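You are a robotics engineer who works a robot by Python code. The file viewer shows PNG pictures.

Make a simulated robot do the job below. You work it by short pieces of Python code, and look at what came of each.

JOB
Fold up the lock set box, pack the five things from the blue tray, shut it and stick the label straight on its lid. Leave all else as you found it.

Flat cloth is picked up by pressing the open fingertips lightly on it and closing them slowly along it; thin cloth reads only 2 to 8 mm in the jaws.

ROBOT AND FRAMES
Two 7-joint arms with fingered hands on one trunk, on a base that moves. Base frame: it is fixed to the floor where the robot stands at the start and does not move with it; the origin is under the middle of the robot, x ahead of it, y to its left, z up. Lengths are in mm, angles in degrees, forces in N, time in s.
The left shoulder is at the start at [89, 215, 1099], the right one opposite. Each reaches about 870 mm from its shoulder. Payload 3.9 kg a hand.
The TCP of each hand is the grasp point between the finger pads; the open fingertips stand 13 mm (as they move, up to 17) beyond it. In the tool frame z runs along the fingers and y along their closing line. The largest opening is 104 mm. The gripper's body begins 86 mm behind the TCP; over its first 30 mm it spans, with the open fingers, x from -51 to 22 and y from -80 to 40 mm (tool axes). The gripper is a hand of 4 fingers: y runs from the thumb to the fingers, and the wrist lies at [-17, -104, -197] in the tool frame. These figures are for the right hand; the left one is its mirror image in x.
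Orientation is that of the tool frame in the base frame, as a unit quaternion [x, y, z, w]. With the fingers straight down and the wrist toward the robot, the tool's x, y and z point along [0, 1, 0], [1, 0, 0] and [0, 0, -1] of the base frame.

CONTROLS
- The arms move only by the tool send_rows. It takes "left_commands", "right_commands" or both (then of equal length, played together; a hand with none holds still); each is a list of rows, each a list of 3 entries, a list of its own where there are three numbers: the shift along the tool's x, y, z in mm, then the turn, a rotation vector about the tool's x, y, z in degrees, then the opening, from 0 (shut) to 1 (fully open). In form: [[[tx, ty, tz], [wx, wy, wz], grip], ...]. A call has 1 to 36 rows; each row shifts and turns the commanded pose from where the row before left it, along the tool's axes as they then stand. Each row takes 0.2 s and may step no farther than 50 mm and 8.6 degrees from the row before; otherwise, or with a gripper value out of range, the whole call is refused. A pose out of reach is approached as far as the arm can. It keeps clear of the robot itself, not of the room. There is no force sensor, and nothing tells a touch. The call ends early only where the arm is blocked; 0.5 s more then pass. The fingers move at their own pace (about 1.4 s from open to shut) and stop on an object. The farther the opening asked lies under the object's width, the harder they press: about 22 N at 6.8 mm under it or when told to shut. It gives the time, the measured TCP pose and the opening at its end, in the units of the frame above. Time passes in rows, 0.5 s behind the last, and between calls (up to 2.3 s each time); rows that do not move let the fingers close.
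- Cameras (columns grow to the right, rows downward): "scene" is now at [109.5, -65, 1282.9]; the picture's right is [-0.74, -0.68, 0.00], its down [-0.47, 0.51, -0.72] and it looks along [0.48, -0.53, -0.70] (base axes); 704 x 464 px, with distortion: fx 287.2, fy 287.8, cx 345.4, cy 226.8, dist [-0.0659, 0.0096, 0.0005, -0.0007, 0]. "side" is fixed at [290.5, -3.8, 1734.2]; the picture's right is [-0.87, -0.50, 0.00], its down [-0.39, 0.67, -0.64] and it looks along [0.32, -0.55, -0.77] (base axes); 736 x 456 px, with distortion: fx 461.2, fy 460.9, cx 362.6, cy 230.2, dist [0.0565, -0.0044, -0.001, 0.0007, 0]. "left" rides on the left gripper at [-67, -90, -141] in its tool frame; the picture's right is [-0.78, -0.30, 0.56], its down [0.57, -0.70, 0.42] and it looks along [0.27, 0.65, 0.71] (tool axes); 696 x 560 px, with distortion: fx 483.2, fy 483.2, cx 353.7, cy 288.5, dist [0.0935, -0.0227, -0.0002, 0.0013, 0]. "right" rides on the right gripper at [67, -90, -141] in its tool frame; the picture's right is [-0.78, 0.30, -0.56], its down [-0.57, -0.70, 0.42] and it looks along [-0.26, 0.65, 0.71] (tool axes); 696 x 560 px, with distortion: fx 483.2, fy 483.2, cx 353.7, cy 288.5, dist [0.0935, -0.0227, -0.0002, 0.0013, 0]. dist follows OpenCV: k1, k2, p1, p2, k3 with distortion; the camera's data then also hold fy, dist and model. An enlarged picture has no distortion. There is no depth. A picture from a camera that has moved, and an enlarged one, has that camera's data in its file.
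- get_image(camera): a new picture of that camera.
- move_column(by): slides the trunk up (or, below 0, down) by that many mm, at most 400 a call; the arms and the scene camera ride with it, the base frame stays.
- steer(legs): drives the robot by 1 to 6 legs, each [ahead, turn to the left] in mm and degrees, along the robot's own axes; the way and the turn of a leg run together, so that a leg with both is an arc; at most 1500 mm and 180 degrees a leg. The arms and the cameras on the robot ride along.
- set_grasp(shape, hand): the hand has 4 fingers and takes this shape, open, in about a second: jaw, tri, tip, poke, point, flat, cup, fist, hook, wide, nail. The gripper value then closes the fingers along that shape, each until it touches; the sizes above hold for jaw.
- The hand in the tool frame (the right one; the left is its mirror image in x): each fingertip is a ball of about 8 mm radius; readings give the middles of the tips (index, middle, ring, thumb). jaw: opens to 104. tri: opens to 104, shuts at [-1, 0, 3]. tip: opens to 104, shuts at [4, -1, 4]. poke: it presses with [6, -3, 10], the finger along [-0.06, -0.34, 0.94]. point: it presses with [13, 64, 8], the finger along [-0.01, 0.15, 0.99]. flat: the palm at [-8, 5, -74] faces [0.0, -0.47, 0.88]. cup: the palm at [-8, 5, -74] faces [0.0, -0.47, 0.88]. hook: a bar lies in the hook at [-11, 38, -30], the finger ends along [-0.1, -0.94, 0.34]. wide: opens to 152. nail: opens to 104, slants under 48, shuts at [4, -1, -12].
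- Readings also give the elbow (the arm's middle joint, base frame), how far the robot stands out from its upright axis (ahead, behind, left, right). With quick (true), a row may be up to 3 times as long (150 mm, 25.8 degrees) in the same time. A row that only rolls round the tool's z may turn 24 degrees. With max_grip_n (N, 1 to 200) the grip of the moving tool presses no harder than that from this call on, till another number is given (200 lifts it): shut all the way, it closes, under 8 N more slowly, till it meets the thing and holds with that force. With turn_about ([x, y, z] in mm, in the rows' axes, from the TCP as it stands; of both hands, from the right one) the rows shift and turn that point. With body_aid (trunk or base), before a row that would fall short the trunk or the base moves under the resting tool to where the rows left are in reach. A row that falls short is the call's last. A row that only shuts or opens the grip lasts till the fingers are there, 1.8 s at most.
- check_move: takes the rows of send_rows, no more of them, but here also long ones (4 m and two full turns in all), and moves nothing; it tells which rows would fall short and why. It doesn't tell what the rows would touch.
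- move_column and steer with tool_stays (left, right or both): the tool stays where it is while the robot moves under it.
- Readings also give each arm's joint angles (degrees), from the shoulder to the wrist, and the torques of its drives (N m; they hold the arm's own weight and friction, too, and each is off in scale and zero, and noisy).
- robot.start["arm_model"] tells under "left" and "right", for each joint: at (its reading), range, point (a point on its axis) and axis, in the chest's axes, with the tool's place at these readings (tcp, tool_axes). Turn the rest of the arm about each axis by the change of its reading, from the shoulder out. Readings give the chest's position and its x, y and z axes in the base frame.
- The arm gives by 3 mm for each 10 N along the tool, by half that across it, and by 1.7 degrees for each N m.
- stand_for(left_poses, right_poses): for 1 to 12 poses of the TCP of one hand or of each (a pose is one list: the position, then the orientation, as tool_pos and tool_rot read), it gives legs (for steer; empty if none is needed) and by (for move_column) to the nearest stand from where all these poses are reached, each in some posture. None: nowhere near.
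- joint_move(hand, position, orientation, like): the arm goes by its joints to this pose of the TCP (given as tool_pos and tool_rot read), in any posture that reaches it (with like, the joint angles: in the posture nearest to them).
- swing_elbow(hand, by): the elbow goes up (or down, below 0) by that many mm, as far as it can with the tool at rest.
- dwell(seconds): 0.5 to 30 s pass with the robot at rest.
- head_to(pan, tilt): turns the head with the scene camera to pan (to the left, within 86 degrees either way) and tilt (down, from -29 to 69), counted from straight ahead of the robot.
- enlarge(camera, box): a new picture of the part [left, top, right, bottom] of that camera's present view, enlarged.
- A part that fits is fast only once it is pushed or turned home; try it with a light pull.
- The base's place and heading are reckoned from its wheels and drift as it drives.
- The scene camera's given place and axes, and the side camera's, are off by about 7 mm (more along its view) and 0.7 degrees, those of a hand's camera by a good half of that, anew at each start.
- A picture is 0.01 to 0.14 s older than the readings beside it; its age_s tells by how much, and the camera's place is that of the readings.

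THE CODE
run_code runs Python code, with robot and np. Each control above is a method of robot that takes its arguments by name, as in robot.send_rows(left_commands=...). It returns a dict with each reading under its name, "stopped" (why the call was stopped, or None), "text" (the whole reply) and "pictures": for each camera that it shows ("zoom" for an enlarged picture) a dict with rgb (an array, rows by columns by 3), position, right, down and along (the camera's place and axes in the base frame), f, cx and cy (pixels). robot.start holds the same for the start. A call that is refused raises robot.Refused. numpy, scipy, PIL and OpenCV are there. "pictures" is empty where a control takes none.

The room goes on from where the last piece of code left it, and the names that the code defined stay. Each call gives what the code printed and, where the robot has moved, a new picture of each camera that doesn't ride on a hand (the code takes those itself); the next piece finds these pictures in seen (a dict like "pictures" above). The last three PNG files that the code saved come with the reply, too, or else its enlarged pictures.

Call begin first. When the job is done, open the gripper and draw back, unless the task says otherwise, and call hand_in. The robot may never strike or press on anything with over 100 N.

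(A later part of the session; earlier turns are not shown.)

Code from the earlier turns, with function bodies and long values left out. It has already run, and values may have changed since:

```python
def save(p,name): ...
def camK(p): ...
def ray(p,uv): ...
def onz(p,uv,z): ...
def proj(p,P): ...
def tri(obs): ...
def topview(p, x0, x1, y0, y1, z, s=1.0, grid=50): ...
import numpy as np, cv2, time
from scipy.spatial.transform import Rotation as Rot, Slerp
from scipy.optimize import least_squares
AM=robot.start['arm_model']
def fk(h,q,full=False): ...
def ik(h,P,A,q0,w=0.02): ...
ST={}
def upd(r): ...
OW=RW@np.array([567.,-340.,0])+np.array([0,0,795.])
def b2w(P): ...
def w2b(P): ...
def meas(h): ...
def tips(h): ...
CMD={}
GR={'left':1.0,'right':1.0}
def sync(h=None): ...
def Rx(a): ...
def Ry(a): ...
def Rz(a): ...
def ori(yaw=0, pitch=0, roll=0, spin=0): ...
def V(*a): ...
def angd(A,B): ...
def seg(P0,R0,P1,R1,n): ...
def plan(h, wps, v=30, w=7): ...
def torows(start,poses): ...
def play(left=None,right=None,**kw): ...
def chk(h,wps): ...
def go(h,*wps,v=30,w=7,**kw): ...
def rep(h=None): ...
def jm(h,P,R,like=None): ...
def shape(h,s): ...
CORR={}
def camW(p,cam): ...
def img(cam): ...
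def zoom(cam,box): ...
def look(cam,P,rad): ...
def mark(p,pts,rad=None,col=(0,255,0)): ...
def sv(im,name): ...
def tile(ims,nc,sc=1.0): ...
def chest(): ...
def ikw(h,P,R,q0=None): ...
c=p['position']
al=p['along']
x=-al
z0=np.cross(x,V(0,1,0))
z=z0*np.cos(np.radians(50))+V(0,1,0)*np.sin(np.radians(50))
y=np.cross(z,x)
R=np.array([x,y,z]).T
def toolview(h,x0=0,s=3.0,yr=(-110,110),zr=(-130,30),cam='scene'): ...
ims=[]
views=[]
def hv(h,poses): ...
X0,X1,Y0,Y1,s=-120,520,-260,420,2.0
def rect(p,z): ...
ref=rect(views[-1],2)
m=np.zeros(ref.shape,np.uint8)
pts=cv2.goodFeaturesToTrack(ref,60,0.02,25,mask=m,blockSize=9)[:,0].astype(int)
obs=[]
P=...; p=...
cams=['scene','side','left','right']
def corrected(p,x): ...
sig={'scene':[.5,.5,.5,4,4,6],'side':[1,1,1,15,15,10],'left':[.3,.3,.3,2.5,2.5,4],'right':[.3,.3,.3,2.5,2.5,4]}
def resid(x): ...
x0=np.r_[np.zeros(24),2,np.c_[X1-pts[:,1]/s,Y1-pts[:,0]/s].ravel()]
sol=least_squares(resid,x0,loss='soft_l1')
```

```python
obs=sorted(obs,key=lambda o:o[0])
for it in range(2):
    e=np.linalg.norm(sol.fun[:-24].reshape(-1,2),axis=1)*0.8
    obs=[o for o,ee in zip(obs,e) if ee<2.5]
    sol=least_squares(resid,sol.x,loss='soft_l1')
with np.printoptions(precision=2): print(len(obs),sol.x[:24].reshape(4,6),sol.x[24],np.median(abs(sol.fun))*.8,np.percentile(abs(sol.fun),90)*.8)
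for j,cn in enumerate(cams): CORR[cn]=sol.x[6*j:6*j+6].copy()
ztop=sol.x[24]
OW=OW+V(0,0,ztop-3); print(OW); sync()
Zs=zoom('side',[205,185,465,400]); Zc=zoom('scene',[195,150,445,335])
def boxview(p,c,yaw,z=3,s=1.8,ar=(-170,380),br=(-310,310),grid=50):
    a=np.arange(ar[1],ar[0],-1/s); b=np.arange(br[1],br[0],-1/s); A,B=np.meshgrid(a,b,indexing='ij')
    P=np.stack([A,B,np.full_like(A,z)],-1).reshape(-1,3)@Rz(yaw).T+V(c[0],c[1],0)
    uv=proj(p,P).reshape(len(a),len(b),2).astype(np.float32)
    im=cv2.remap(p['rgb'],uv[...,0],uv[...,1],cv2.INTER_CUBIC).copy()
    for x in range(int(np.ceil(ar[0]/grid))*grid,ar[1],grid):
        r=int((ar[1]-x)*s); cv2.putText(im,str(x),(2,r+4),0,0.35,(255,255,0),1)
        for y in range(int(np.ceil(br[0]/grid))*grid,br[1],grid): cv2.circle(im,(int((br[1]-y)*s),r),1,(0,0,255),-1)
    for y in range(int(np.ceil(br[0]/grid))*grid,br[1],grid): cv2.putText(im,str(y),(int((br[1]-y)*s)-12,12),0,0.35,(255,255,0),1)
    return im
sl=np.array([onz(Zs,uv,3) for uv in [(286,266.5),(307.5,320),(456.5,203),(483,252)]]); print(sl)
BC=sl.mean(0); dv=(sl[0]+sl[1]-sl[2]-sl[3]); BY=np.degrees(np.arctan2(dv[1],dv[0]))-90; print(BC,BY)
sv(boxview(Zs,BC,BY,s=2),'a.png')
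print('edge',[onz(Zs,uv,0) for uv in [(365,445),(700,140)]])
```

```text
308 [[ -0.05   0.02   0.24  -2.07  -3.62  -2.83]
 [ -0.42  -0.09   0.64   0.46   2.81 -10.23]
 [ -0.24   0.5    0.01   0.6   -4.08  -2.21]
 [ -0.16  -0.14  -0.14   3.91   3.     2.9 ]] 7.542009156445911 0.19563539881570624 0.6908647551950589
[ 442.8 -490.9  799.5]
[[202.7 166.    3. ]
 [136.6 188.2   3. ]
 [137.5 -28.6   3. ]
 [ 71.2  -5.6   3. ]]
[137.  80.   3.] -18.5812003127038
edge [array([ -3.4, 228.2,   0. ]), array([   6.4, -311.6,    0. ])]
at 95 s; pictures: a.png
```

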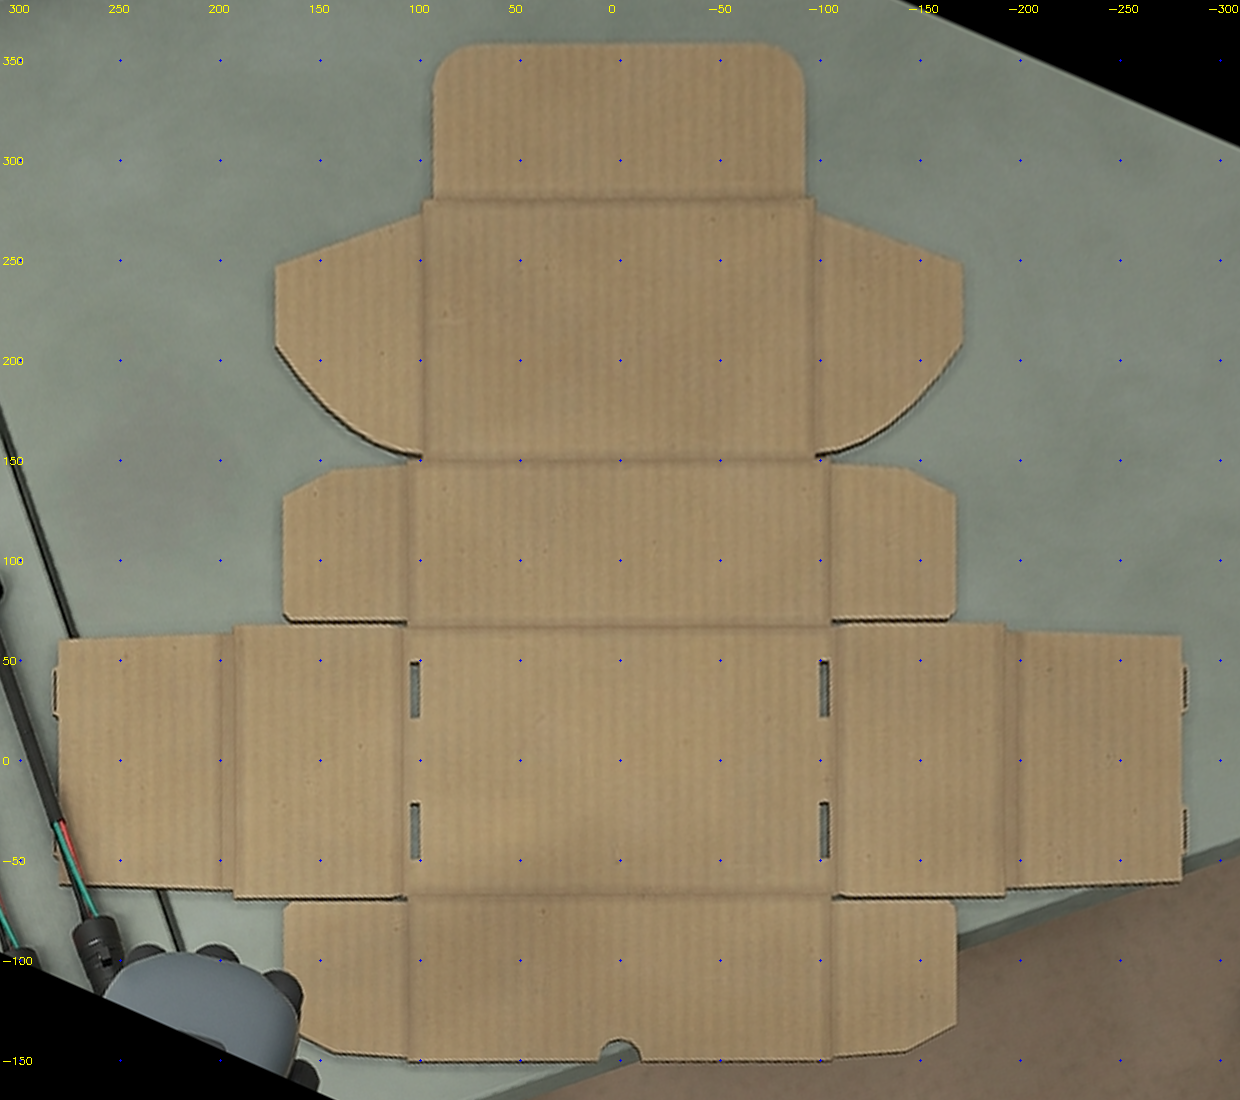

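```python
lib3=r'''
# box model: panel -> (parent, hinge point, hinge axis (positive folds up/in), outline in flat coordinates)
def _m(pts,s): return [(a,s*b) for a,b in pts]
PAN={'floor':(None,None,None,[(-67,-109),(-67,109),(67,109),(67,-109)]),
'F':('floor',(-67,0),(0,1,0),[(-67,-106),(-150,-106),(-150,106),(-67,106)]),
'B':('floor',(67,0),(0,-1,0),[(67,-106),(150,-106),(150,106),(67,106)]),
'lid':('B',(150,0),(0,-1,0),[(150,-98),(280,-98),(280,98),(150,98)]),
'tuck':('lid',(280,0),(0,-1,0),[(280,-93),(338,-93),(352,-87),(358,-73),(358,73),(352,87),(338,93),(280,93)])}
for n,s_ in (('L',1),('R',-1)):
    PAN['eF'+n]=('F',(0,106*s_),(s_,0,0),_m([(-71,106),(-71,168),(-132,168),(-146,143),(-148,106)],s_))
    PAN['eB'+n]=('B',(0,106*s_),(s_,0,0),_m([(70,106),(70,168),(132,168),(146,143),(148,106)],s_))
    PAN['d'+n]=('lid',(0,98*s_),(s_,0,0),_m([(153,98),(158,120),(175,145),(207,172),(247,172),(273,98)],s_))
    PAN['o'+n]=('floor',(0,109*s_),(s_,0,0),_m([(-68,109),(-68,193),(68,193),(68,109)],s_))
    PAN['s'+n]=('o'+n,(0,193*s_),(s_,0,0),_m([(-64,193),(-64,200),(64,200),(64,193)],s_))
    PAN['i'+n]=('s'+n,(0,200*s_),(s_,0,0),_m([(-64,200),(-62,281),(62,281),(64,200)],s_))
BX={'x':137.,'y':80.,'yaw':-18.6}; BX.update({k:0. for k in PAN if k!='floor'})
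def ptf(name,B=None):
    B=B or BX
    if name=='floor': return Rz(B['yaw'])@Rx(B.get('rx',0))@Ry(B.get('ry',0)),V(B['x'],B['y'],1.5+B.get('z',0))
    par,hp,ax,_=PAN[name]; R,t=ptf(par,B); hp=V(hp[0],hp[1],0)
    Ri=Rot.from_rotvec(np.array(ax)*np.radians(B[name])).as_matrix()
    return R@Ri,R@(hp-Ri@hp)+t
def bp(name,a,b,n=0,B=None,**kw):
    B=dict(B or BX); B.update(kw); R,t=ptf(name,B); return R@V(a,b,n)+t
def bw(a,b,z): return Rz(BX['yaw'])@V(a,b,0)+V(BX['x'],BX['y'],z)
def overlay(p,B=None,col=(0,255,255),im=None):
    im=p['rgb'].copy() if im is None else im
    for n,(par,hp,ax,o) in PAN.items():
        P=np.array([bp(n,a,b,0,B) for a,b in o])
        if np.min((P-p['position'])@p['along'])<20: continue
        cv2.polylines(im,[(proj(p,P)*16).astype(np.int32)],True,col,1,cv2.LINE_AA,4)
    return im
def fitbox(obs,free,B=None,prior=0.003):
    B=dict(B or BX); x0=np.array([B.get(k,0.) for k in free])
    def f(x):
        b=dict(B); b.update(zip(free,x)); out=[]
        for p,uv,(n,a,bb) in obs:
            P=bp(n,a,bb,0,b); out+=list((proj(p,P)[0]-uv)*np.linalg.norm(P-p['position'])/p['f'])
        return np.r_[out,prior*(x-x0)]
    s=least_squares(f,x0); B.update({k:round(float(v),1) for k,v in zip(free,s.x)})
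    print({k:B[k] for k in free},'res',np.linalg.norm(s.fun[:2*len(obs)].reshape(-1,2),axis=1)); return B
def checked(h,poses):
    st=CMD[h]; 
    idx=list(range(len(poses)))
    if len(idx)>36: idx=sorted(set(np.linspace(0,len(poses)-1,36).round().astype(int)))
    t=robot.check_move(**{h+'_commands':torows(st,[poses[i] for i in idx])})['text']
    if 'every row' not in t: print(t.split('\n')[0]); raise RuntimeError('reach')
def go(h,*wps,v=30,w=7,**kw):
    po=plan(h,wps,v,w); checked(h,po); return play(**{h:po},**kw)
def go2(l,r,v=30,w=7,**kw):
    a=plan('left',l,v,w); b=plan('right',r,v,w); checked('left',a); checked('right',b); return play(left=a,right=b,**kw)
def rel(h,dx=0,dy=0,dz=0,**kw): return go(h,(CMD[h][0]+V(dx,dy,dz),),**kw)
def settle(h,n=2):
    # null the tracking error in free air
    P,R=CMD[h]
    for i in range(n):
        m=meas(h)[0]
        if np.linalg.norm(m-P)<0.7: break
        play(**{h:[(CMD[h][0]+P-m,R,GR[h])]})
        CMD[h]=(P,R)
def column(by):
    upd(robot.move_column(by=by)); sync()
'''
exec(lib3)
column(70); print(chest()[0])
shape('right','jaw'); shape('left','jaw')
go('right',(V(137,80,120),ori(40,0)),v=45); rep('right')
go('right',(V(137,80,24),),v=20); rep('right')
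for z in [20,18,16,15,14,13,12]:
    go('right',(V(137,80,z),)); print(z,meas('right')[0],tips('right')[:,2]-8,np.array(ST['right_fingertips'])[:,1],ST['right_joint torques'])
```

```text
[-426.3   -4.5  450.3]
right tcp [137.3  80.4 119.7] err [ 0.3  0.4 -0.3] ang 0.2 gap 94.0 q [48, 25, -62, 97, 34, -63, 35]
right tcp [137.8  79.8  22.9] err [ 0.8 -0.2 -1.1] ang 0.4 gap 94.0 q [43, 21, -67, 85, 27, -51, 35]
20 [138.4  78.9  19.7] [ 9.5  8.2 12.5  9.8] [ 58.7  60.7  58.8 -59.4] [21.6, 0.02, 4.95, 3.98, -0.83, 0.85, 0.04]
18 [137.4  79.3  16.7] [6.5 5.2 9.5 6.8] [ 58.7  60.7  58.8 -59.4] [20.58, -0.67, 4.66, 3.95, -0.95, 0.92, 0.08]
16 [137.7  80.3  15.8] [5.7 4.4 8.7 5.8] [ 58.7  60.7  58.8 -59.4] [19.63, -0.8, 4.51, 3.7, -0.79, 0.84, 0.08]
15 [137.5  80.2  15.6] [5.5 4.1 8.4 5.6] [ 58.7  60.7  58.8 -59.4] [18.77, -1.05, 3.99, 3.29, -0.76, 0.68, 0.1]
14 [136.3  78.8  15.1] [5.2 4.8 8.2 4.9] [ 58.7  59.4  58.8 -59.4] [19.29, -1.01, 3.62, 3.2, -0.47, 0.49, 0.01]
13 [137.4  79.4  15.1] [5.4 3.7 8.5 4.7] [ 58.7  59.6  58.8 -59.4] [17.04, -0.11, 3.23, 3.01, -0.44, 0.44, 0.09]
12 [137.4  79.4  15.1] [5.5 3.8 8.6 4.6] [ 58.7  59.6  58.8 -59.4] [16.65, 0.78, 3.02, 2.52, -0.34, 0.06, 0.0]
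at 109 s; pictures: scene, side
```

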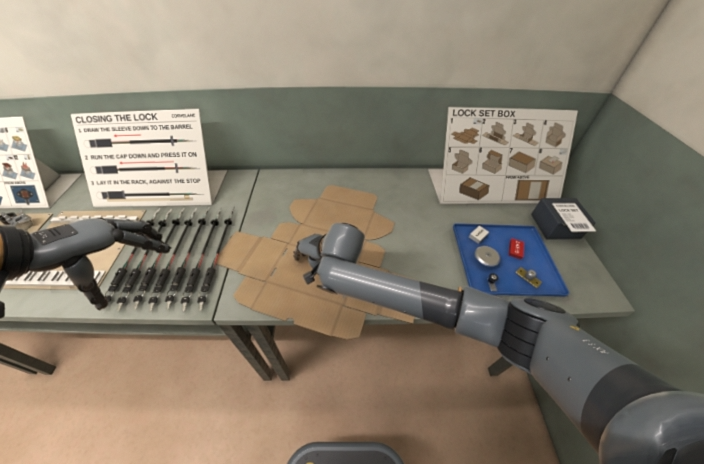

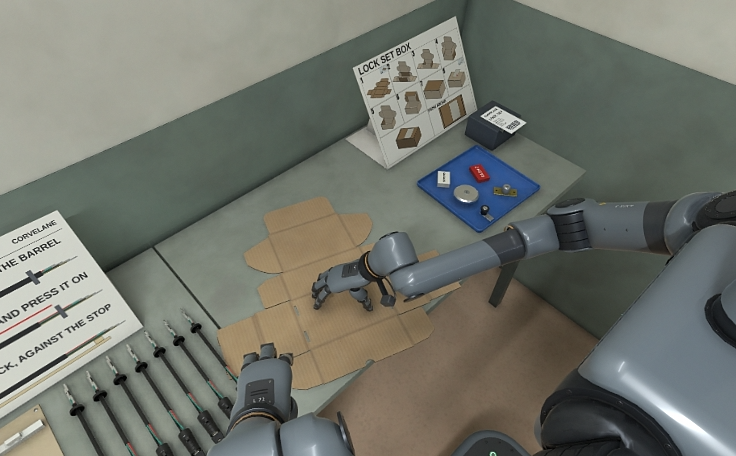

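```python
go('right',(V(137,80,13.8),))
d=Rz(-18.6)@V(0,-65,0)
go('right',(CMD['right'][0]+d,),v=5); rep('right')
BX['x']+=d[0];BX['y']+=d[1]
p=zoom('side',[130,185,480,440]); sv(overlay(p),'a.png')
```

```text
right tcp [117.   18.5  15. ] err [0.7 0.1 1.2] ang 0.9 gap 94.1 q [36, 32, -66, 96, 26, -49, 34]
at 115 s; pictures: scene, side, a.png
```

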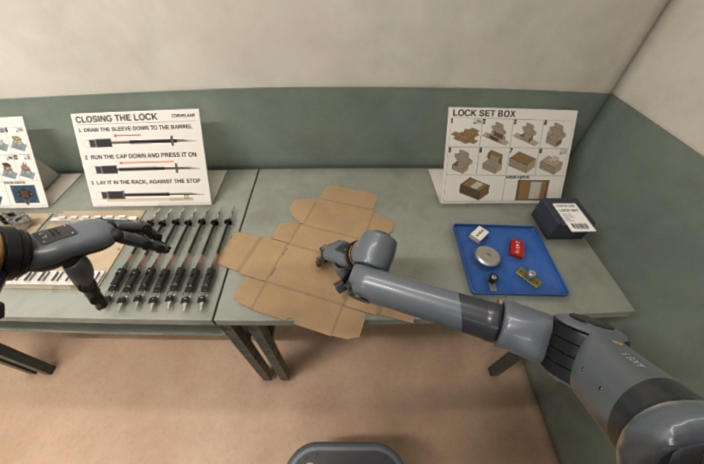

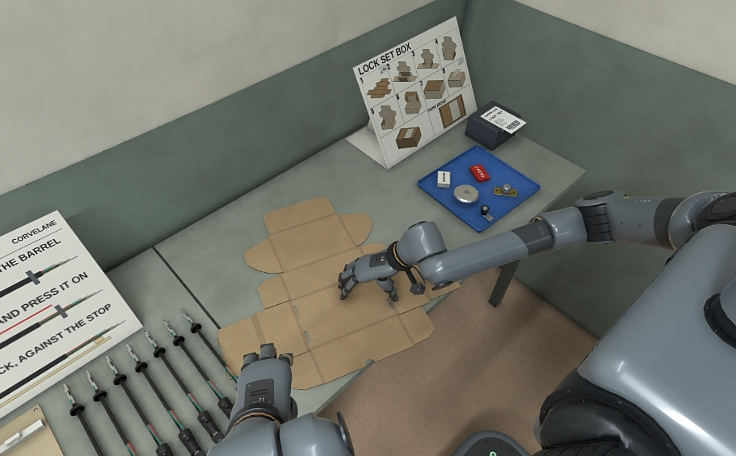

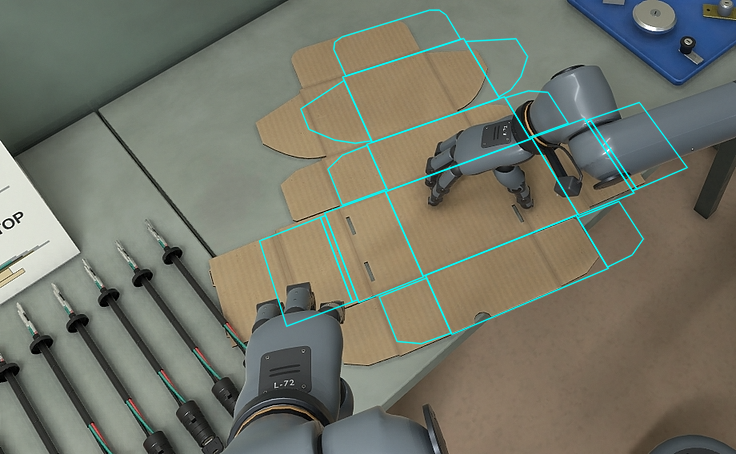

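```python
BX['x']=137;BX['y']=80
rel('right',dz=50); shape('right','flat'); print(ST['right_fingertips'])
def at(pt,R,off): return np.array(pt,float)-R@np.array(off,float)
FL={'right':V(-11,96,-18.5),'left':V(11,96,-18.5)}
R=ori(40,0)
go('right',(at(V(137,80,30),R,FL['right']),R),v=20); rep('right')
for z in [15,13,11,9,7]:
    go('right',(at(V(137,80,z),R,FL['right']),)); print(z,meas('right')[0]-CMD['right'][0],tips('right')[:,2]-8,np.array(ST['right_fingertips'])[:3,2],ST['right_joint torques'])
d=Rz(-18.6)@V(0,-30,0)
go('right',(CMD['right'][0]+d,),v=5); rep('right')
p=zoom('side',[130,185,480,440]); sv(overlay(p),'a.png')
```

```text
[[15.5, 92.9, -21.2], [-11.1, 101.0, -13.6], [-37.2, 92.2, -17.9], [49.9, 49.8, -45.3]]
right tcp [56.1 26.5 10.5] err [-0.3 -0.2 -1. ] ang 0.3 gap 0.2 q [30, 33, -68, 105, 17, -54, 40]
15 [-0.2  0.5  0.7] [10.7  8.7 13.4 35.2] [-21.2 -19.1 -23.8] [15.44, -0.29, 3.98, 4.07, -1.01, 1.0, 0.12]
13 [-0.4 -1.4 -0.2] [ 7.8  5.8 10.5 32.3] [-21.2 -19.1 -23.8] [15.67, -0.16, 4.29, 4.36, -0.97, 0.98, 0.08]
11 [ 0.1 -0.3 -0.3] [ 5.7  3.7  8.4 30.2] [-21.2 -19.1 -23.8] [15.82, -0.19, 4.32, 4.5, -1.0, 0.95, 0.1]
9 [-0.5 -1.3  0.2] [ 4.2  3.   6.9 28.7] [-21.2 -19.9 -23.8] [15.47, 0.34, 4.04, 4.49, -0.92, 0.95, 0.12]
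7 [ 0.7 -0.6  0.6] [ 3.   1.9  5.7 27.3] [-21.2 -19.9 -23.8] [14.71, -0.05, 3.89, 3.97, -0.78, 0.69, 0.1]
right tcp [ 46.   -2.3 -11.9] err [-0.8 -0.6 -0.4] ang 0.8 gap 0.2 q [26, 37, -68, 106, 15, -49, 39]
at 128 s; pictures: scene, side, a.png
```

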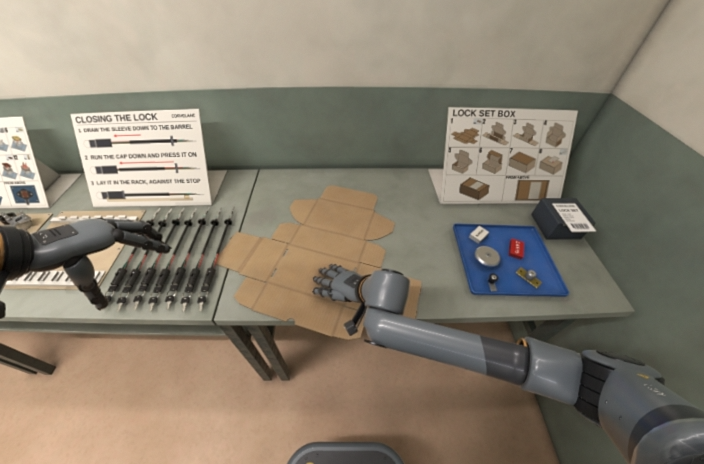

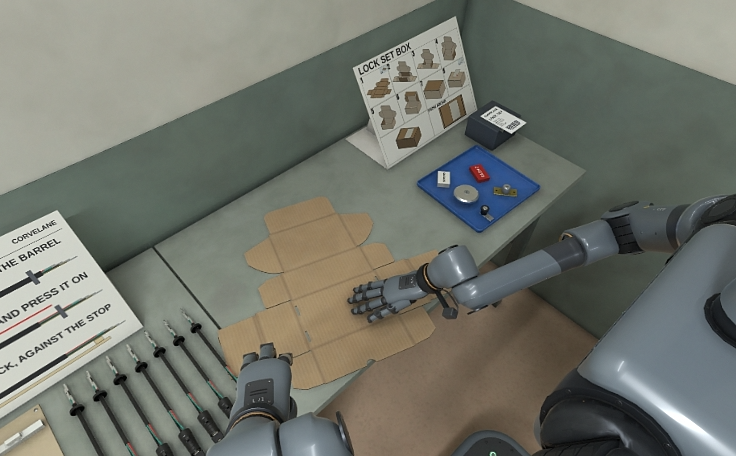

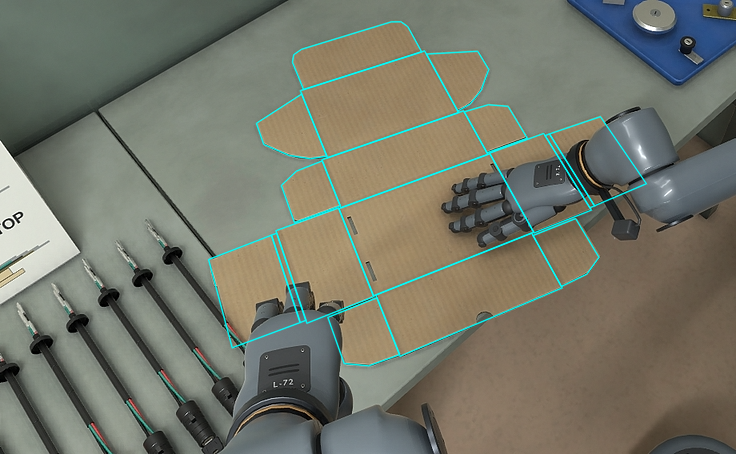

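```python
for z in [3,-1,-5]:
    go('right',(at(V(127,52,z),R,FL['right']),)); print(z,meas('right')[0]-CMD['right'][0],tips('right')[:,2]-8,np.array(ST['right_fingertips'])[:3,2],ST['right_joint torques'])
d=Rz(-18.6)@V(0,-25,0)
go('right',(CMD['right'][0]+d,),v=5); rep('right'); print(ST['right_joint torques'])
p=zoom('side',[130,185,480,440]); sv(overlay(p),'a.png')
```

```text
3 [-0.1 -0.   1.1] [ 4.7 -0.4  3.6 24.6] [-25.  -19.6 -23.8] [12.12, 1.6, 2.77, 2.93, -0.33, 0.21, 0.11]
-1 [-0.4 -1.6  3.5] [ 3.8  1.5  2.9 23.3] [-25.  -22.2 -23.8] [10.57, 2.52, 2.01, 2.58, -0.13, -0.16, 0.05]
-5 [ 0.8 -0.2  5.8] [ 3.2  0.6  2.4 22.2] [-25.  -21.8 -23.8] [8.35, 2.82, 1.1, 1.57, 0.34, -0.66, 0.06]
right tcp [ 38.8 -23.7 -18.1] err [0.4 1.3 5.4] ang 2.7 gap 0.2 q [24, 41, -68, 108, 13, -44, 39]
[6.09, 7.81, 0.63, 0.95, 0.61, -2.16, 0.11]
at 134 s; pictures: scene, side, a.png
```

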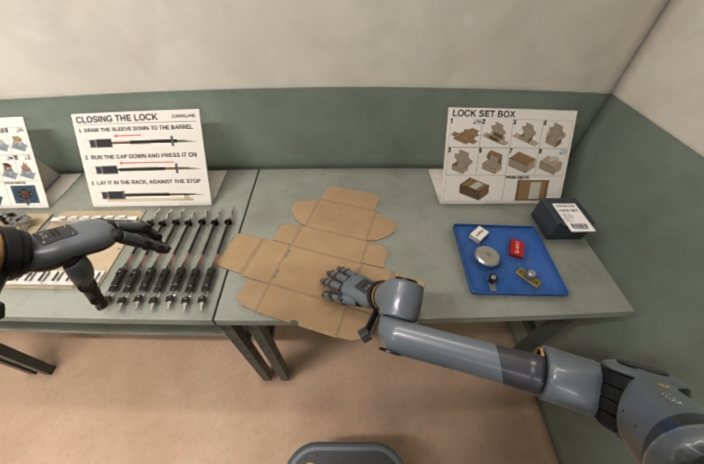

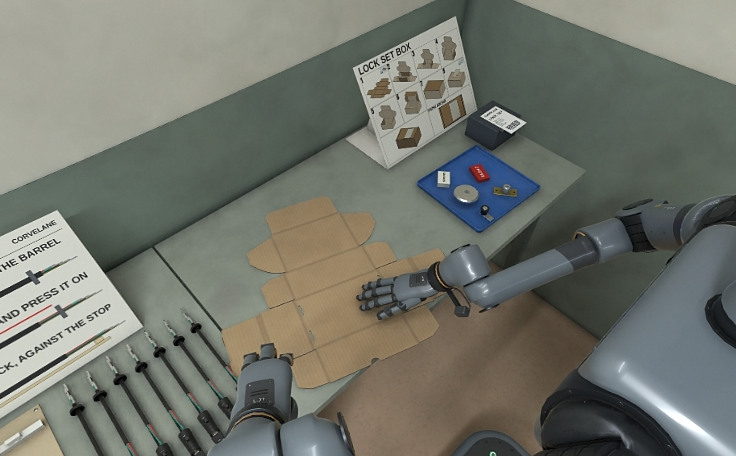

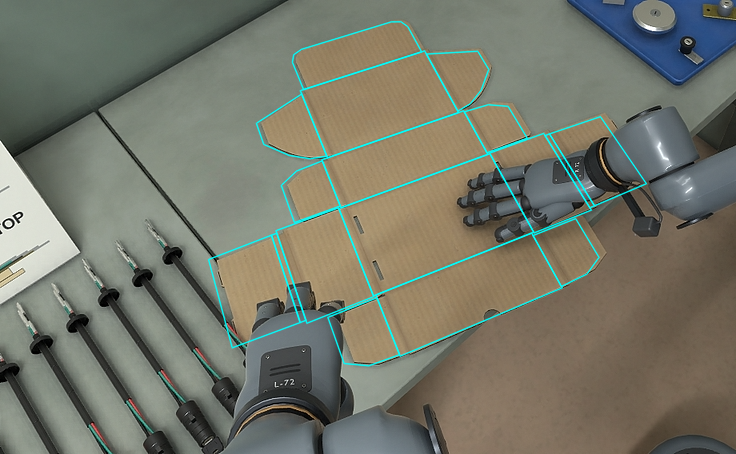

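```python
rel('right',dz=100,v=25)
go('right',(V(-30,-380,200),ori(20,0)),v=45); rep('right')
shape('right','jaw')
def fitflat(p,pans=None,B=None,sr=25):
    # align the flat outline with the picture by colour edges
    B=dict(B or BX); im=p['rgb'].astype(np.float32); ch=cv2.GaussianBlur(im[...,0]-im[...,2],(0,0),1.0)
    segs=[]
    for n in pans or ['tuck','dL','dR','eBL','eBR','iL','iR','oL','oR']:
        o=PAN[n][3]
        segs+=[(n,o[i],o[i+1]) for i in range(len(o)-1)]
    for it,rng in enumerate([sr,8,4]):
        ob=[]
        for n,a,b in segs:
            a=np.array(a,float);b=np.array(b,float);L=np.linalg.norm(b-a)
            if L<20: continue
            t=(b-a)/L; nn=V(-t[1],t[0]); cen=np.mean(PAN[n][3],0)
            if nn@(a-cen)<0: nn=-nn
            for u in np.arange(6,L-5,8):
                q=a+t*u; ds=np.arange(-rng,rng+.1,0.5); P=np.array([bp(n,*(q+nn*d),1.5,B) for d in ds])
                if P[:,0].min()<8: continue
                uv=proj(p,P).astype(np.float32); val=cv2.remap(ch,uv[None,:,0],uv[None,:,1],cv2.INTER_LINEAR)[0]
                g=val[:-4]-val[4:]; k=np.argmax(g)
                if g[k]>22 and val[k]>45: ob.append((n,q,nn,P[k+2]))
        def f(x):
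            b=dict(B);b.update(x=x[0],y=x[1],yaw=x[2]); R=Rz(x[2])
            return [(P-bp(n,*q,1.5,b))@(R@V(nn[0],nn[1],0)) for n,q,nn,P in ob]
        s_=least_squares(f,[B['x'],B['y'],B['yaw']],loss='cauchy',f_scale=max(1,rng/6)); B.update(x=s_.x[0],y=s_.x[1],yaw=s_.x[2])
    print('flat fit',s_.x,len(ob),'med res %.2f'%np.median(np.abs(s_.fun))); return B
p=zoom('scene',[200,170,440,345]); BX=fitflat(p); sv(overlay(p),'a.png')
def scan(h,P,R,n=30):
    rg=np.array(AM[h]['range']); rs=np.random.RandomState(0); out=[]; c,A=chest()
    for i in range(n):
        q0=rg[:,0]+(rg[:,1]-rg[:,0])*rs.uniform(.15,.85,7)
        q,e=ikw(h,P,R,q0)
        if e<1: out.append((round(float(np.min(np.minimum(q-rg[:,0],rg[:,1]-q)))),q.round().astype(int).tolist(),(c+A@fk(h,q,True)[2][3]).round().tolist()))
    return sorted(out,reverse=True)
G=bw(-135,-80,2)
for o in scan('left',G,ori(BX['yaw'],75))[:8]: print(o)
print(G,chk('left',[(V(-60,200,150),ori(-18,40)),(G+V(-50,0,0),ori(BX['yaw'],75)),(G,)]))
```

```text
right tcp [ -29.9 -381.2  199.8] err [ 0.1 -1.2 -0.2] ang 0.3 gap 0.2 q [22, 134, -67, 137, 19, 4, 76]
flat fit [128.4  68.9 -17.9] 24 med res 0.10
(49, [-10, 26, -62, 88, 47, 66, -40], [-396.0, 322.0, 182.0])
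(43, [-17, 20, -53, 86, 34, 61, -33], [-429.0, 292.0, 179.0])
(42, [-17, 19, -52, 86, 34, 61, -33], [-430.0, 291.0, 179.0])
(42, [-18, 19, -52, 86, 33, 61, -32], [-432.0, 288.0, 178.0])
(41, [0, 32, -75, 91, 62, 74, -47], [-344.0, 348.0, 191.0])
(39, [-20, 16, -48, 85, 27, 59, -29], [-442.0, 274.0, 178.0])
(38, [-21, 15, -48, 84, 26, 59, -28], [-444.0, 271.0, 178.0])
(35, [-23, 12, -44, 83, 20, 58, -25], [-453.0, 255.0, 179.0])
[-24.7  34.4   2. ] left hand would fall short: row 1, 2, 3 (row 1: joint 1, 4 at its end (1 is at the shoulder); short by 186.0 mm and 35.0 degrees; another posture of the arm reaches the last pose; with body_aid the robot looks for a place from which the rows are in reach)
left fingertips at the last pose, as now bent (base frame): [[438.0, -472.0, 859.0], [452.0, -454.0, 860.0], [463.0, -433.0, 860.0], [417.0, -444.0, 745.0]]
at 144 s; pictures: scene, side, a.png
```

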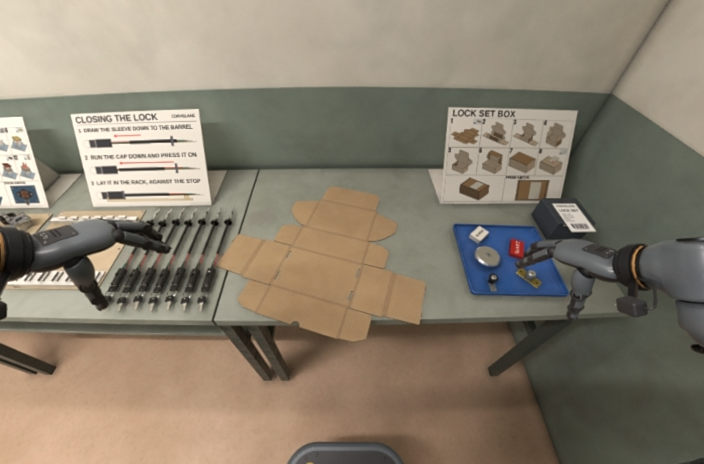

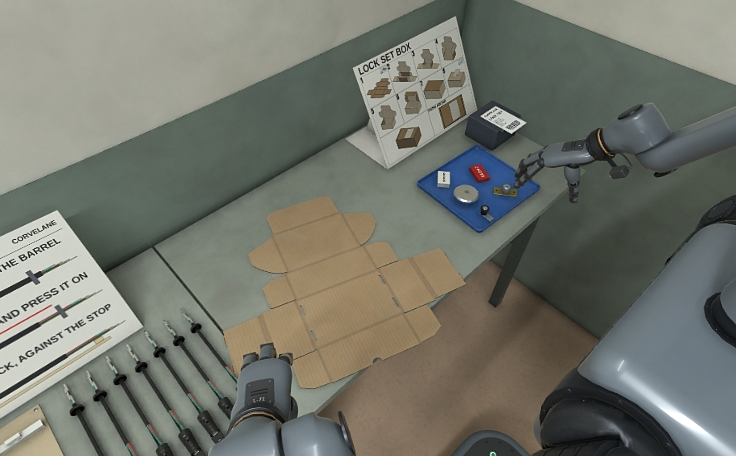

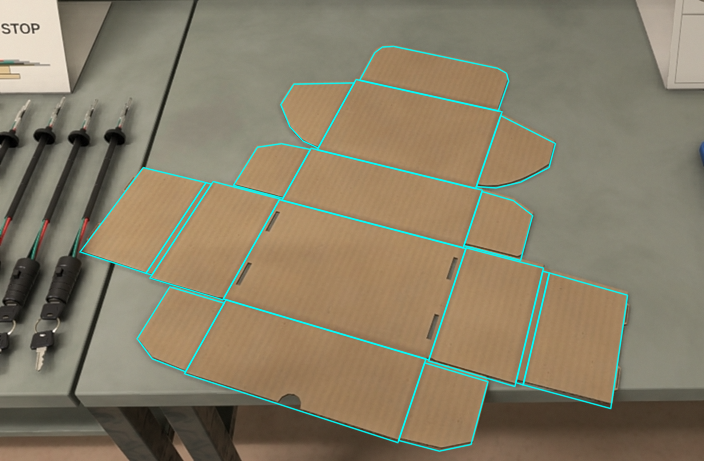

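```python
def jbest(h,P,R,like):
    q,e=ikw(h,P,R,like); print('ik',q.round(),round(e,1)); jm(h,P,R,q); rep(h)
shape('left','tri'); go('left',(None,None,0.45))
Rg=ori(BX['yaw'],78)
jbest('left',V(-60,150,180),ori(BX['yaw'],65),[-10,26,-62,88,47,66,-40])
G=bw(-135,-80,2)
print(chk('left',[(G+Rz(BX['yaw'])@V(-50,0,50),Rg),(G+Rz(BX['yaw'])@V(-45,0,8),),(G,)]))
go('left',(G+Rz(BX['yaw'])@V(-50,0,50),Rg),(G+Rz(BX['yaw'])@V(-45,0,6),)); rep('left'); print(tips('left'))
sv(overlay(img('left')),'a.png')
```

```text
ik [-49.  43. -29. 142.  45.  30. -38.] 0.0
left tcp [-59.9 148.7 179.9] err [ 0.1 -1.3 -0.1] ang 0.3 gap 46.5 q [-50, 41, -29, 142, 43, 29, -37]
every row is in reach
left fingertips at the last pose, as now bent (base frame): [[432.0, -465.0, 831.0], [444.0, -448.0, 831.0], [402.0, -395.0, 806.0], [426.0, -449.0, 770.0]]
left tcp [-67.2  47.1   7.6] err [ 0.3 -1.2 -0.4] ang 0.1 gap 46.8 q [-21, 23, -55, 87, 32, 68, -33]
[[ -61.2   34.2   36.5]
 [ -54.7   54.3   36.5]
 [-108.9   92.9   11.3]
 [ -71.    47.8  -24.6]]
at 155 s; pictures: scene, side, a.png
```

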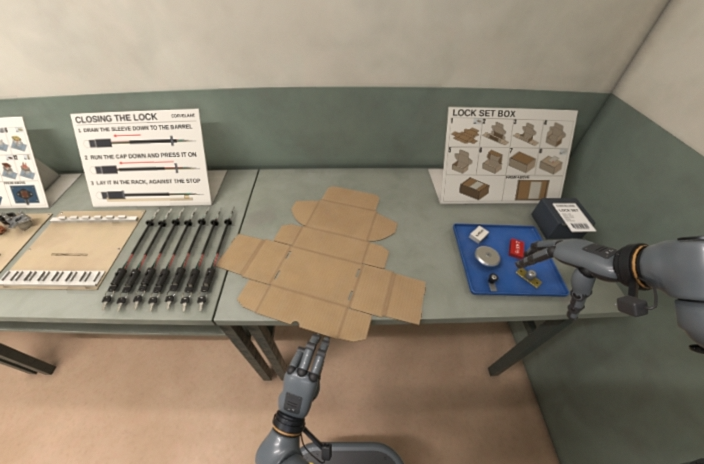

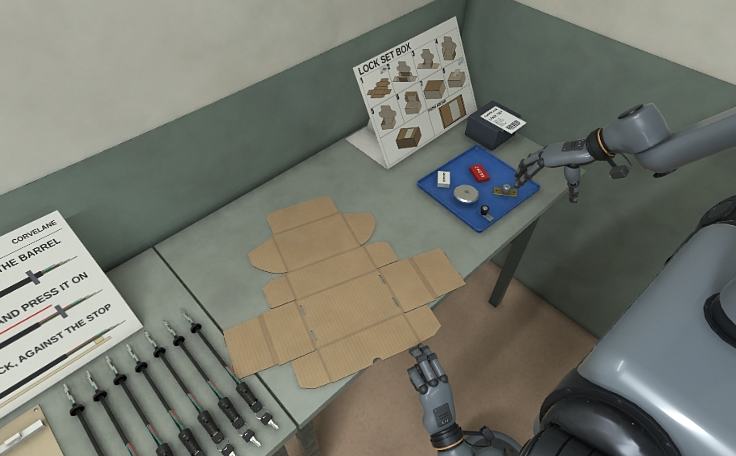

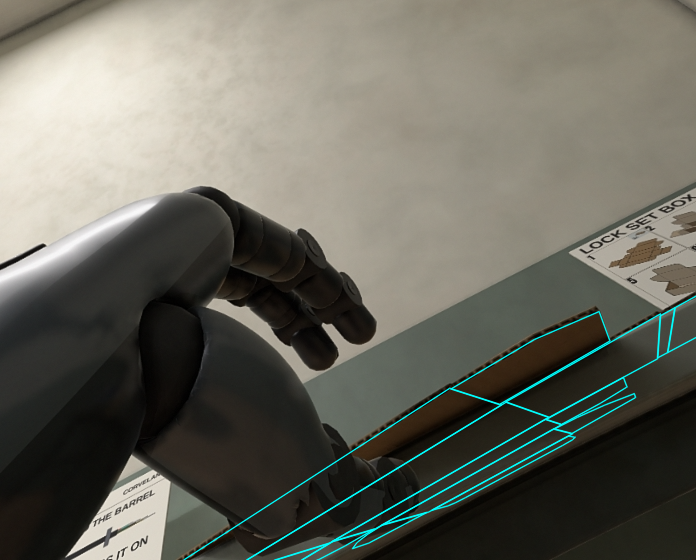

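```python
go('left',(G,),v=12); go('left',(None,None,0.0),max_grip_n=20); upd(robot.dwell(seconds=0.5)); rep('left'); print(tips('left'))
d=Rz(BX['yaw'])@V(0,-40,0)
go('left',(G+d,),v=6); rep('left')
BX['x']+=d[0];BX['y']+=d[1]
p=zoom('scene',[200,170,440,345]); BX=fitflat(p); sv(overlay(p),'a.png')
```

```text
left tcp [-24.2  34.7   3.1] err [0.5 0.2 1.1] ang 0.2 gap 0.0 q [-15, 19, -54, 82, 34, 66, -32]
[[-19.8  26.2   7.8]
 [-16.7  44.    9. ]
 [-74.2  82.6   8.8]
 [-22.6  33.9  -5.2]]
left tcp [-36.7  -2.4   3.6] err [0.3 1.2 1.6] ang 0.3 gap 0.0 q [-16, 14, -56, 80, 32, 66, -35]
flat fit [329.3   4.8 -11.3] 11 med res 0.31
at 164 s; pictures: scene, side, a.png
```

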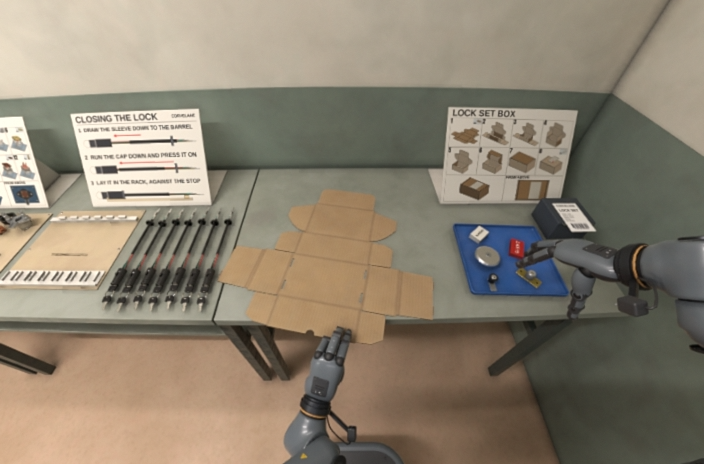

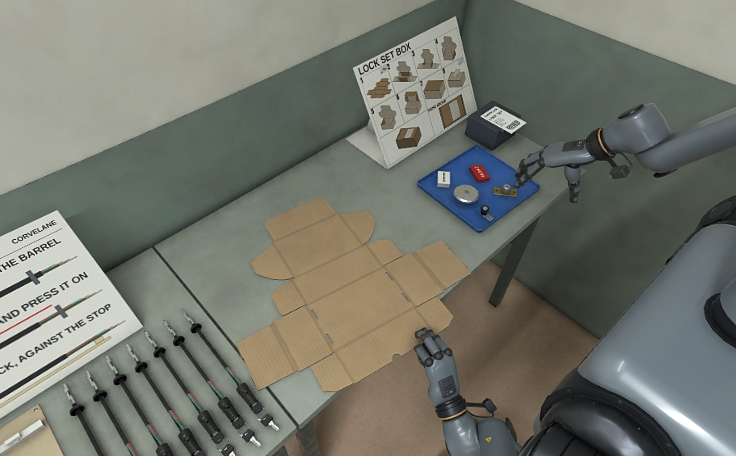

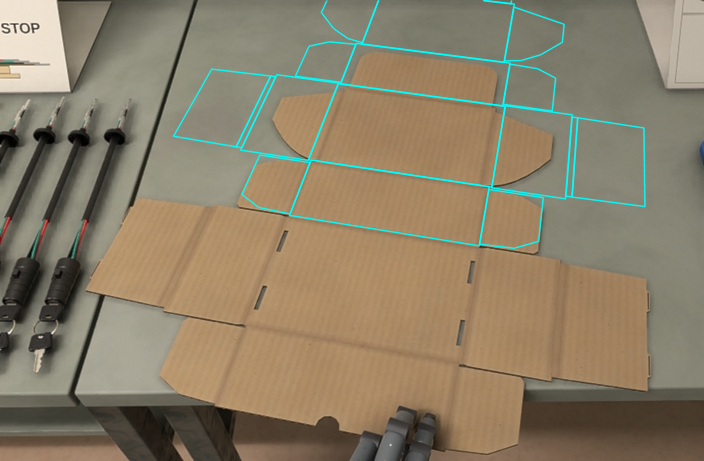

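```python
def slots(p,uvs):
    global BX
    ab=[(35,102.5),(-35,102.5),(35,-102.5),(-35,-102.5)]
    BX=fitbox([(p,uv,('floor',a,b)) for uv,(a,b) in zip(uvs,ab) if uv is not None],['x','y','yaw'])
slots(p,[(282.5,241),(260,297),(471,272),(461,332)])
def toB(P): return Rz(-BX['yaw'])@(np.array(P)-V(BX['x'],BX['y'],0))
print(toB(meas('left')[0]))
go('left',(V(-50,-45,2),ori(-8,78)),v=6); rep('left')
p=zoom('scene',[200,170,440,345]); sv(p,'a.png')
```

```text
{'x': 113.6, 'y': 47.7, 'yaw': -11.2} res [0.3 0.7 0.1 0.4]
[-137.7  -78.4    3.6]
left tcp [-50.6 -45.5   3.3] err [-0.6 -0.5  1.3] ang 0.2 gap 0.0 q [-18, 3, -57, 73, 33, 72, -45]
at 169 s; pictures: scene, side, a.png
```

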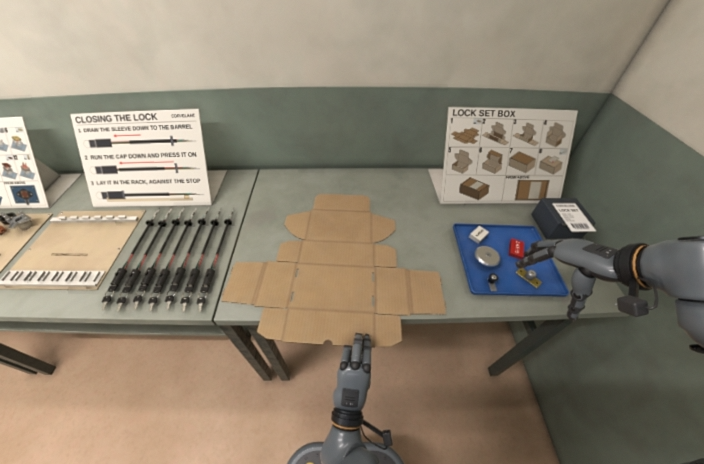

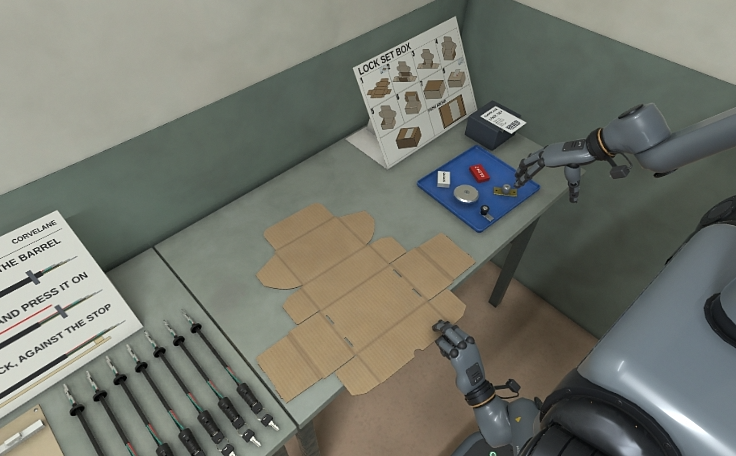

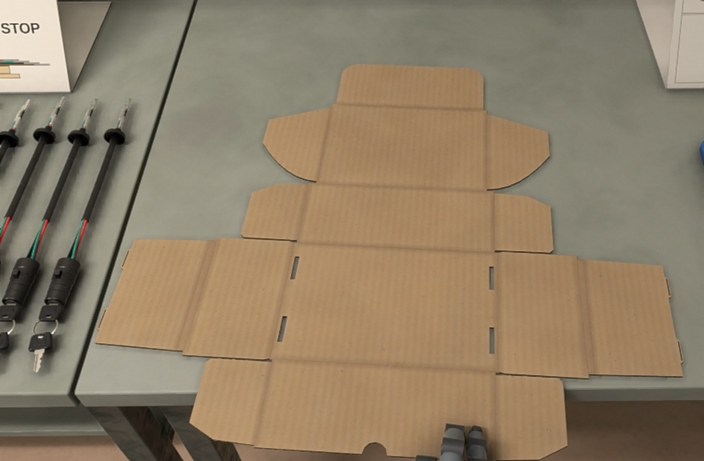

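```python
slots(p,[(294.5,267.5),(282,328.5),(491.5,278),(492,340)])
print(toB(meas('left')[0]))
def arc(h,pt,axis,deg,step=5,rotfrac=1.0,grip=None):
    P0,R0=CMD[h]; n=max(1,int(np.ceil(abs(deg)/step))); axis=np.array(axis,float)/np.linalg.norm(axis); out=[]
    for k in range(1,n+1):
        Q=Rot.from_rotvec(axis*np.radians(deg*k/n)).as_matrix(); Q2=Rot.from_rotvec(axis*np.radians(deg*k/n*rotfrac)).as_matrix()
        out.append((pt+Q@(P0-pt),Q2@R0,GR[h] if grip is None else grip))
    return out
eb=Rz(BX['yaw'])@V(0,1,0)
po=arc('left',bw(-67,0,1.5),eb,40,step=4); checked('left',po); play(left=po); rep('left'); print(tips('left'))
BX['F']=40
p=zoom('scene',[200,170,440,365]); q=zoom('side',[240,190,500,420]); sv(overlay(p),'a.png'); sv(overlay(q),'b.png')
```

```text
{'x': 92.3, 'y': 24.2, 'yaw': -3.8} res [0.4 0.5 0.3 0.4]
[-138.   -79.     3.3]
left tcp [-34.2 -45.5  47. ] err [-1.   0.6 -0.2] ang 0.5 gap 0.0 q [-25, 13, -49, 122, 112, 40, -115]
[[-26.9 -53.2  46.5]
 [-24.7 -35.4  47.5]
 [-73.6  -8.8  94.2]
 [-39.7 -45.4  38.7]]
at 175 s; pictures: scene, side, a.png, b.png
```

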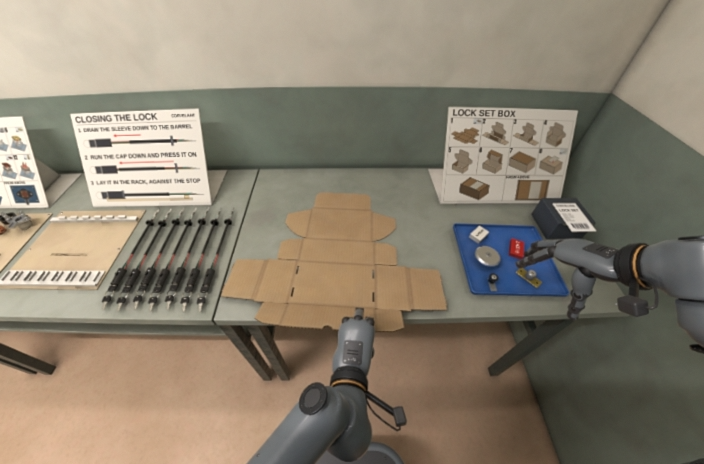

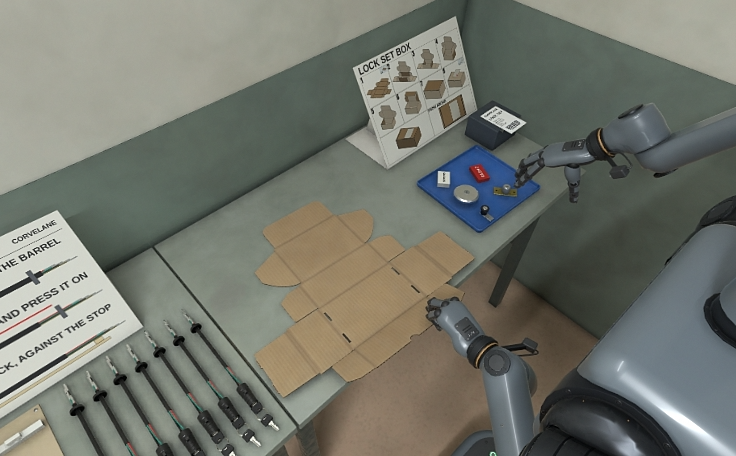

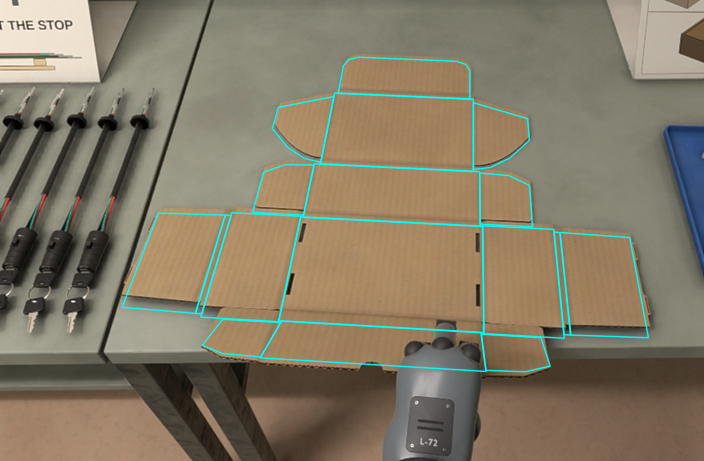

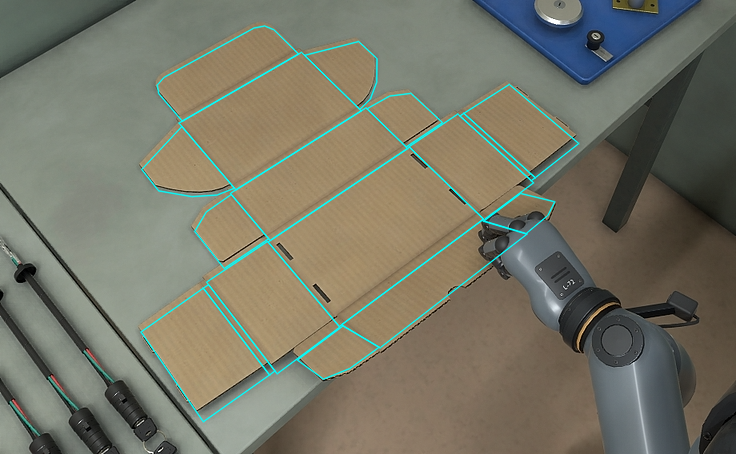

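```python
po=arc('left',bw(-67,0,1.5),eb,-38,step=5); play(left=po)
go('left',(None,None,0.45)); upd(robot.dwell(seconds=0.5)); rep('left')
BX['F']=0
p=zoom('scene',[200,170,440,365]); 
go('left',(CMD['left'][0]+V(-40,0,0),))
BX=fitflat(p,sr=10); sv(overlay(p),'a.png')
shape('right','poke'); print(ST['right_fingertips'])
PK={'right':V(6.8,-1.5,1.9),'left':V(-6.8,-1.5,1.9)}
R=ori(75,10)
for o in scan('right',at(bw(0,-60,30),R,PK['right']),R)[:6]: print(o)
print(chk('right',[(at(bw(0,-60,120),R,PK['right']),R),(at(bw(0,-60,12),R,PK['right']),R)]))
```

```text
left tcp [-49.7 -44.9   4.3] err [ 0.3  0.1 -0.2] ang 0.2 gap 47.3 q [-9, 12, -69, 80, 52, 76, -56]
flat fit [87.7 23.7 -4.7] 18 med res 0.09
[[5.5, -4.1, 2.4], [-10.7, -2.6, -41.1], [-29.8, -5.4, -51.6], [17.6, 1.9, -33.9]]
(51, [60, 52, -96, 86, -35, 19, 96], [-124.0, -400.0, 379.0])
(44, [64, 53, -103, 88, -23, 16, 87], [-117.0, -397.0, 394.0])
(44, [16, 23, -30, 100, 59, -65, -43], [-249.0, -322.0, 198.0])
(43, [23, 35, -41, 101, 68, -53, -37], [-221.0, -369.0, 235.0])
(43, [20, 31, -36, 101, 64, -58, -39], [-233.0, -352.0, 218.0])
(42, [27, 40, -47, 102, 71, -48, -34], [-207.0, -385.0, 255.0])
every row is in reach
right fingertips at the last pose, as now bent (base frame): [[510.0, -553.0, 810.0], [521.0, -568.0, 853.0], [534.0, -582.0, 862.0], [500.0, -547.0, 846.0]]
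at 188 s; pictures: scene, side, a.png
```

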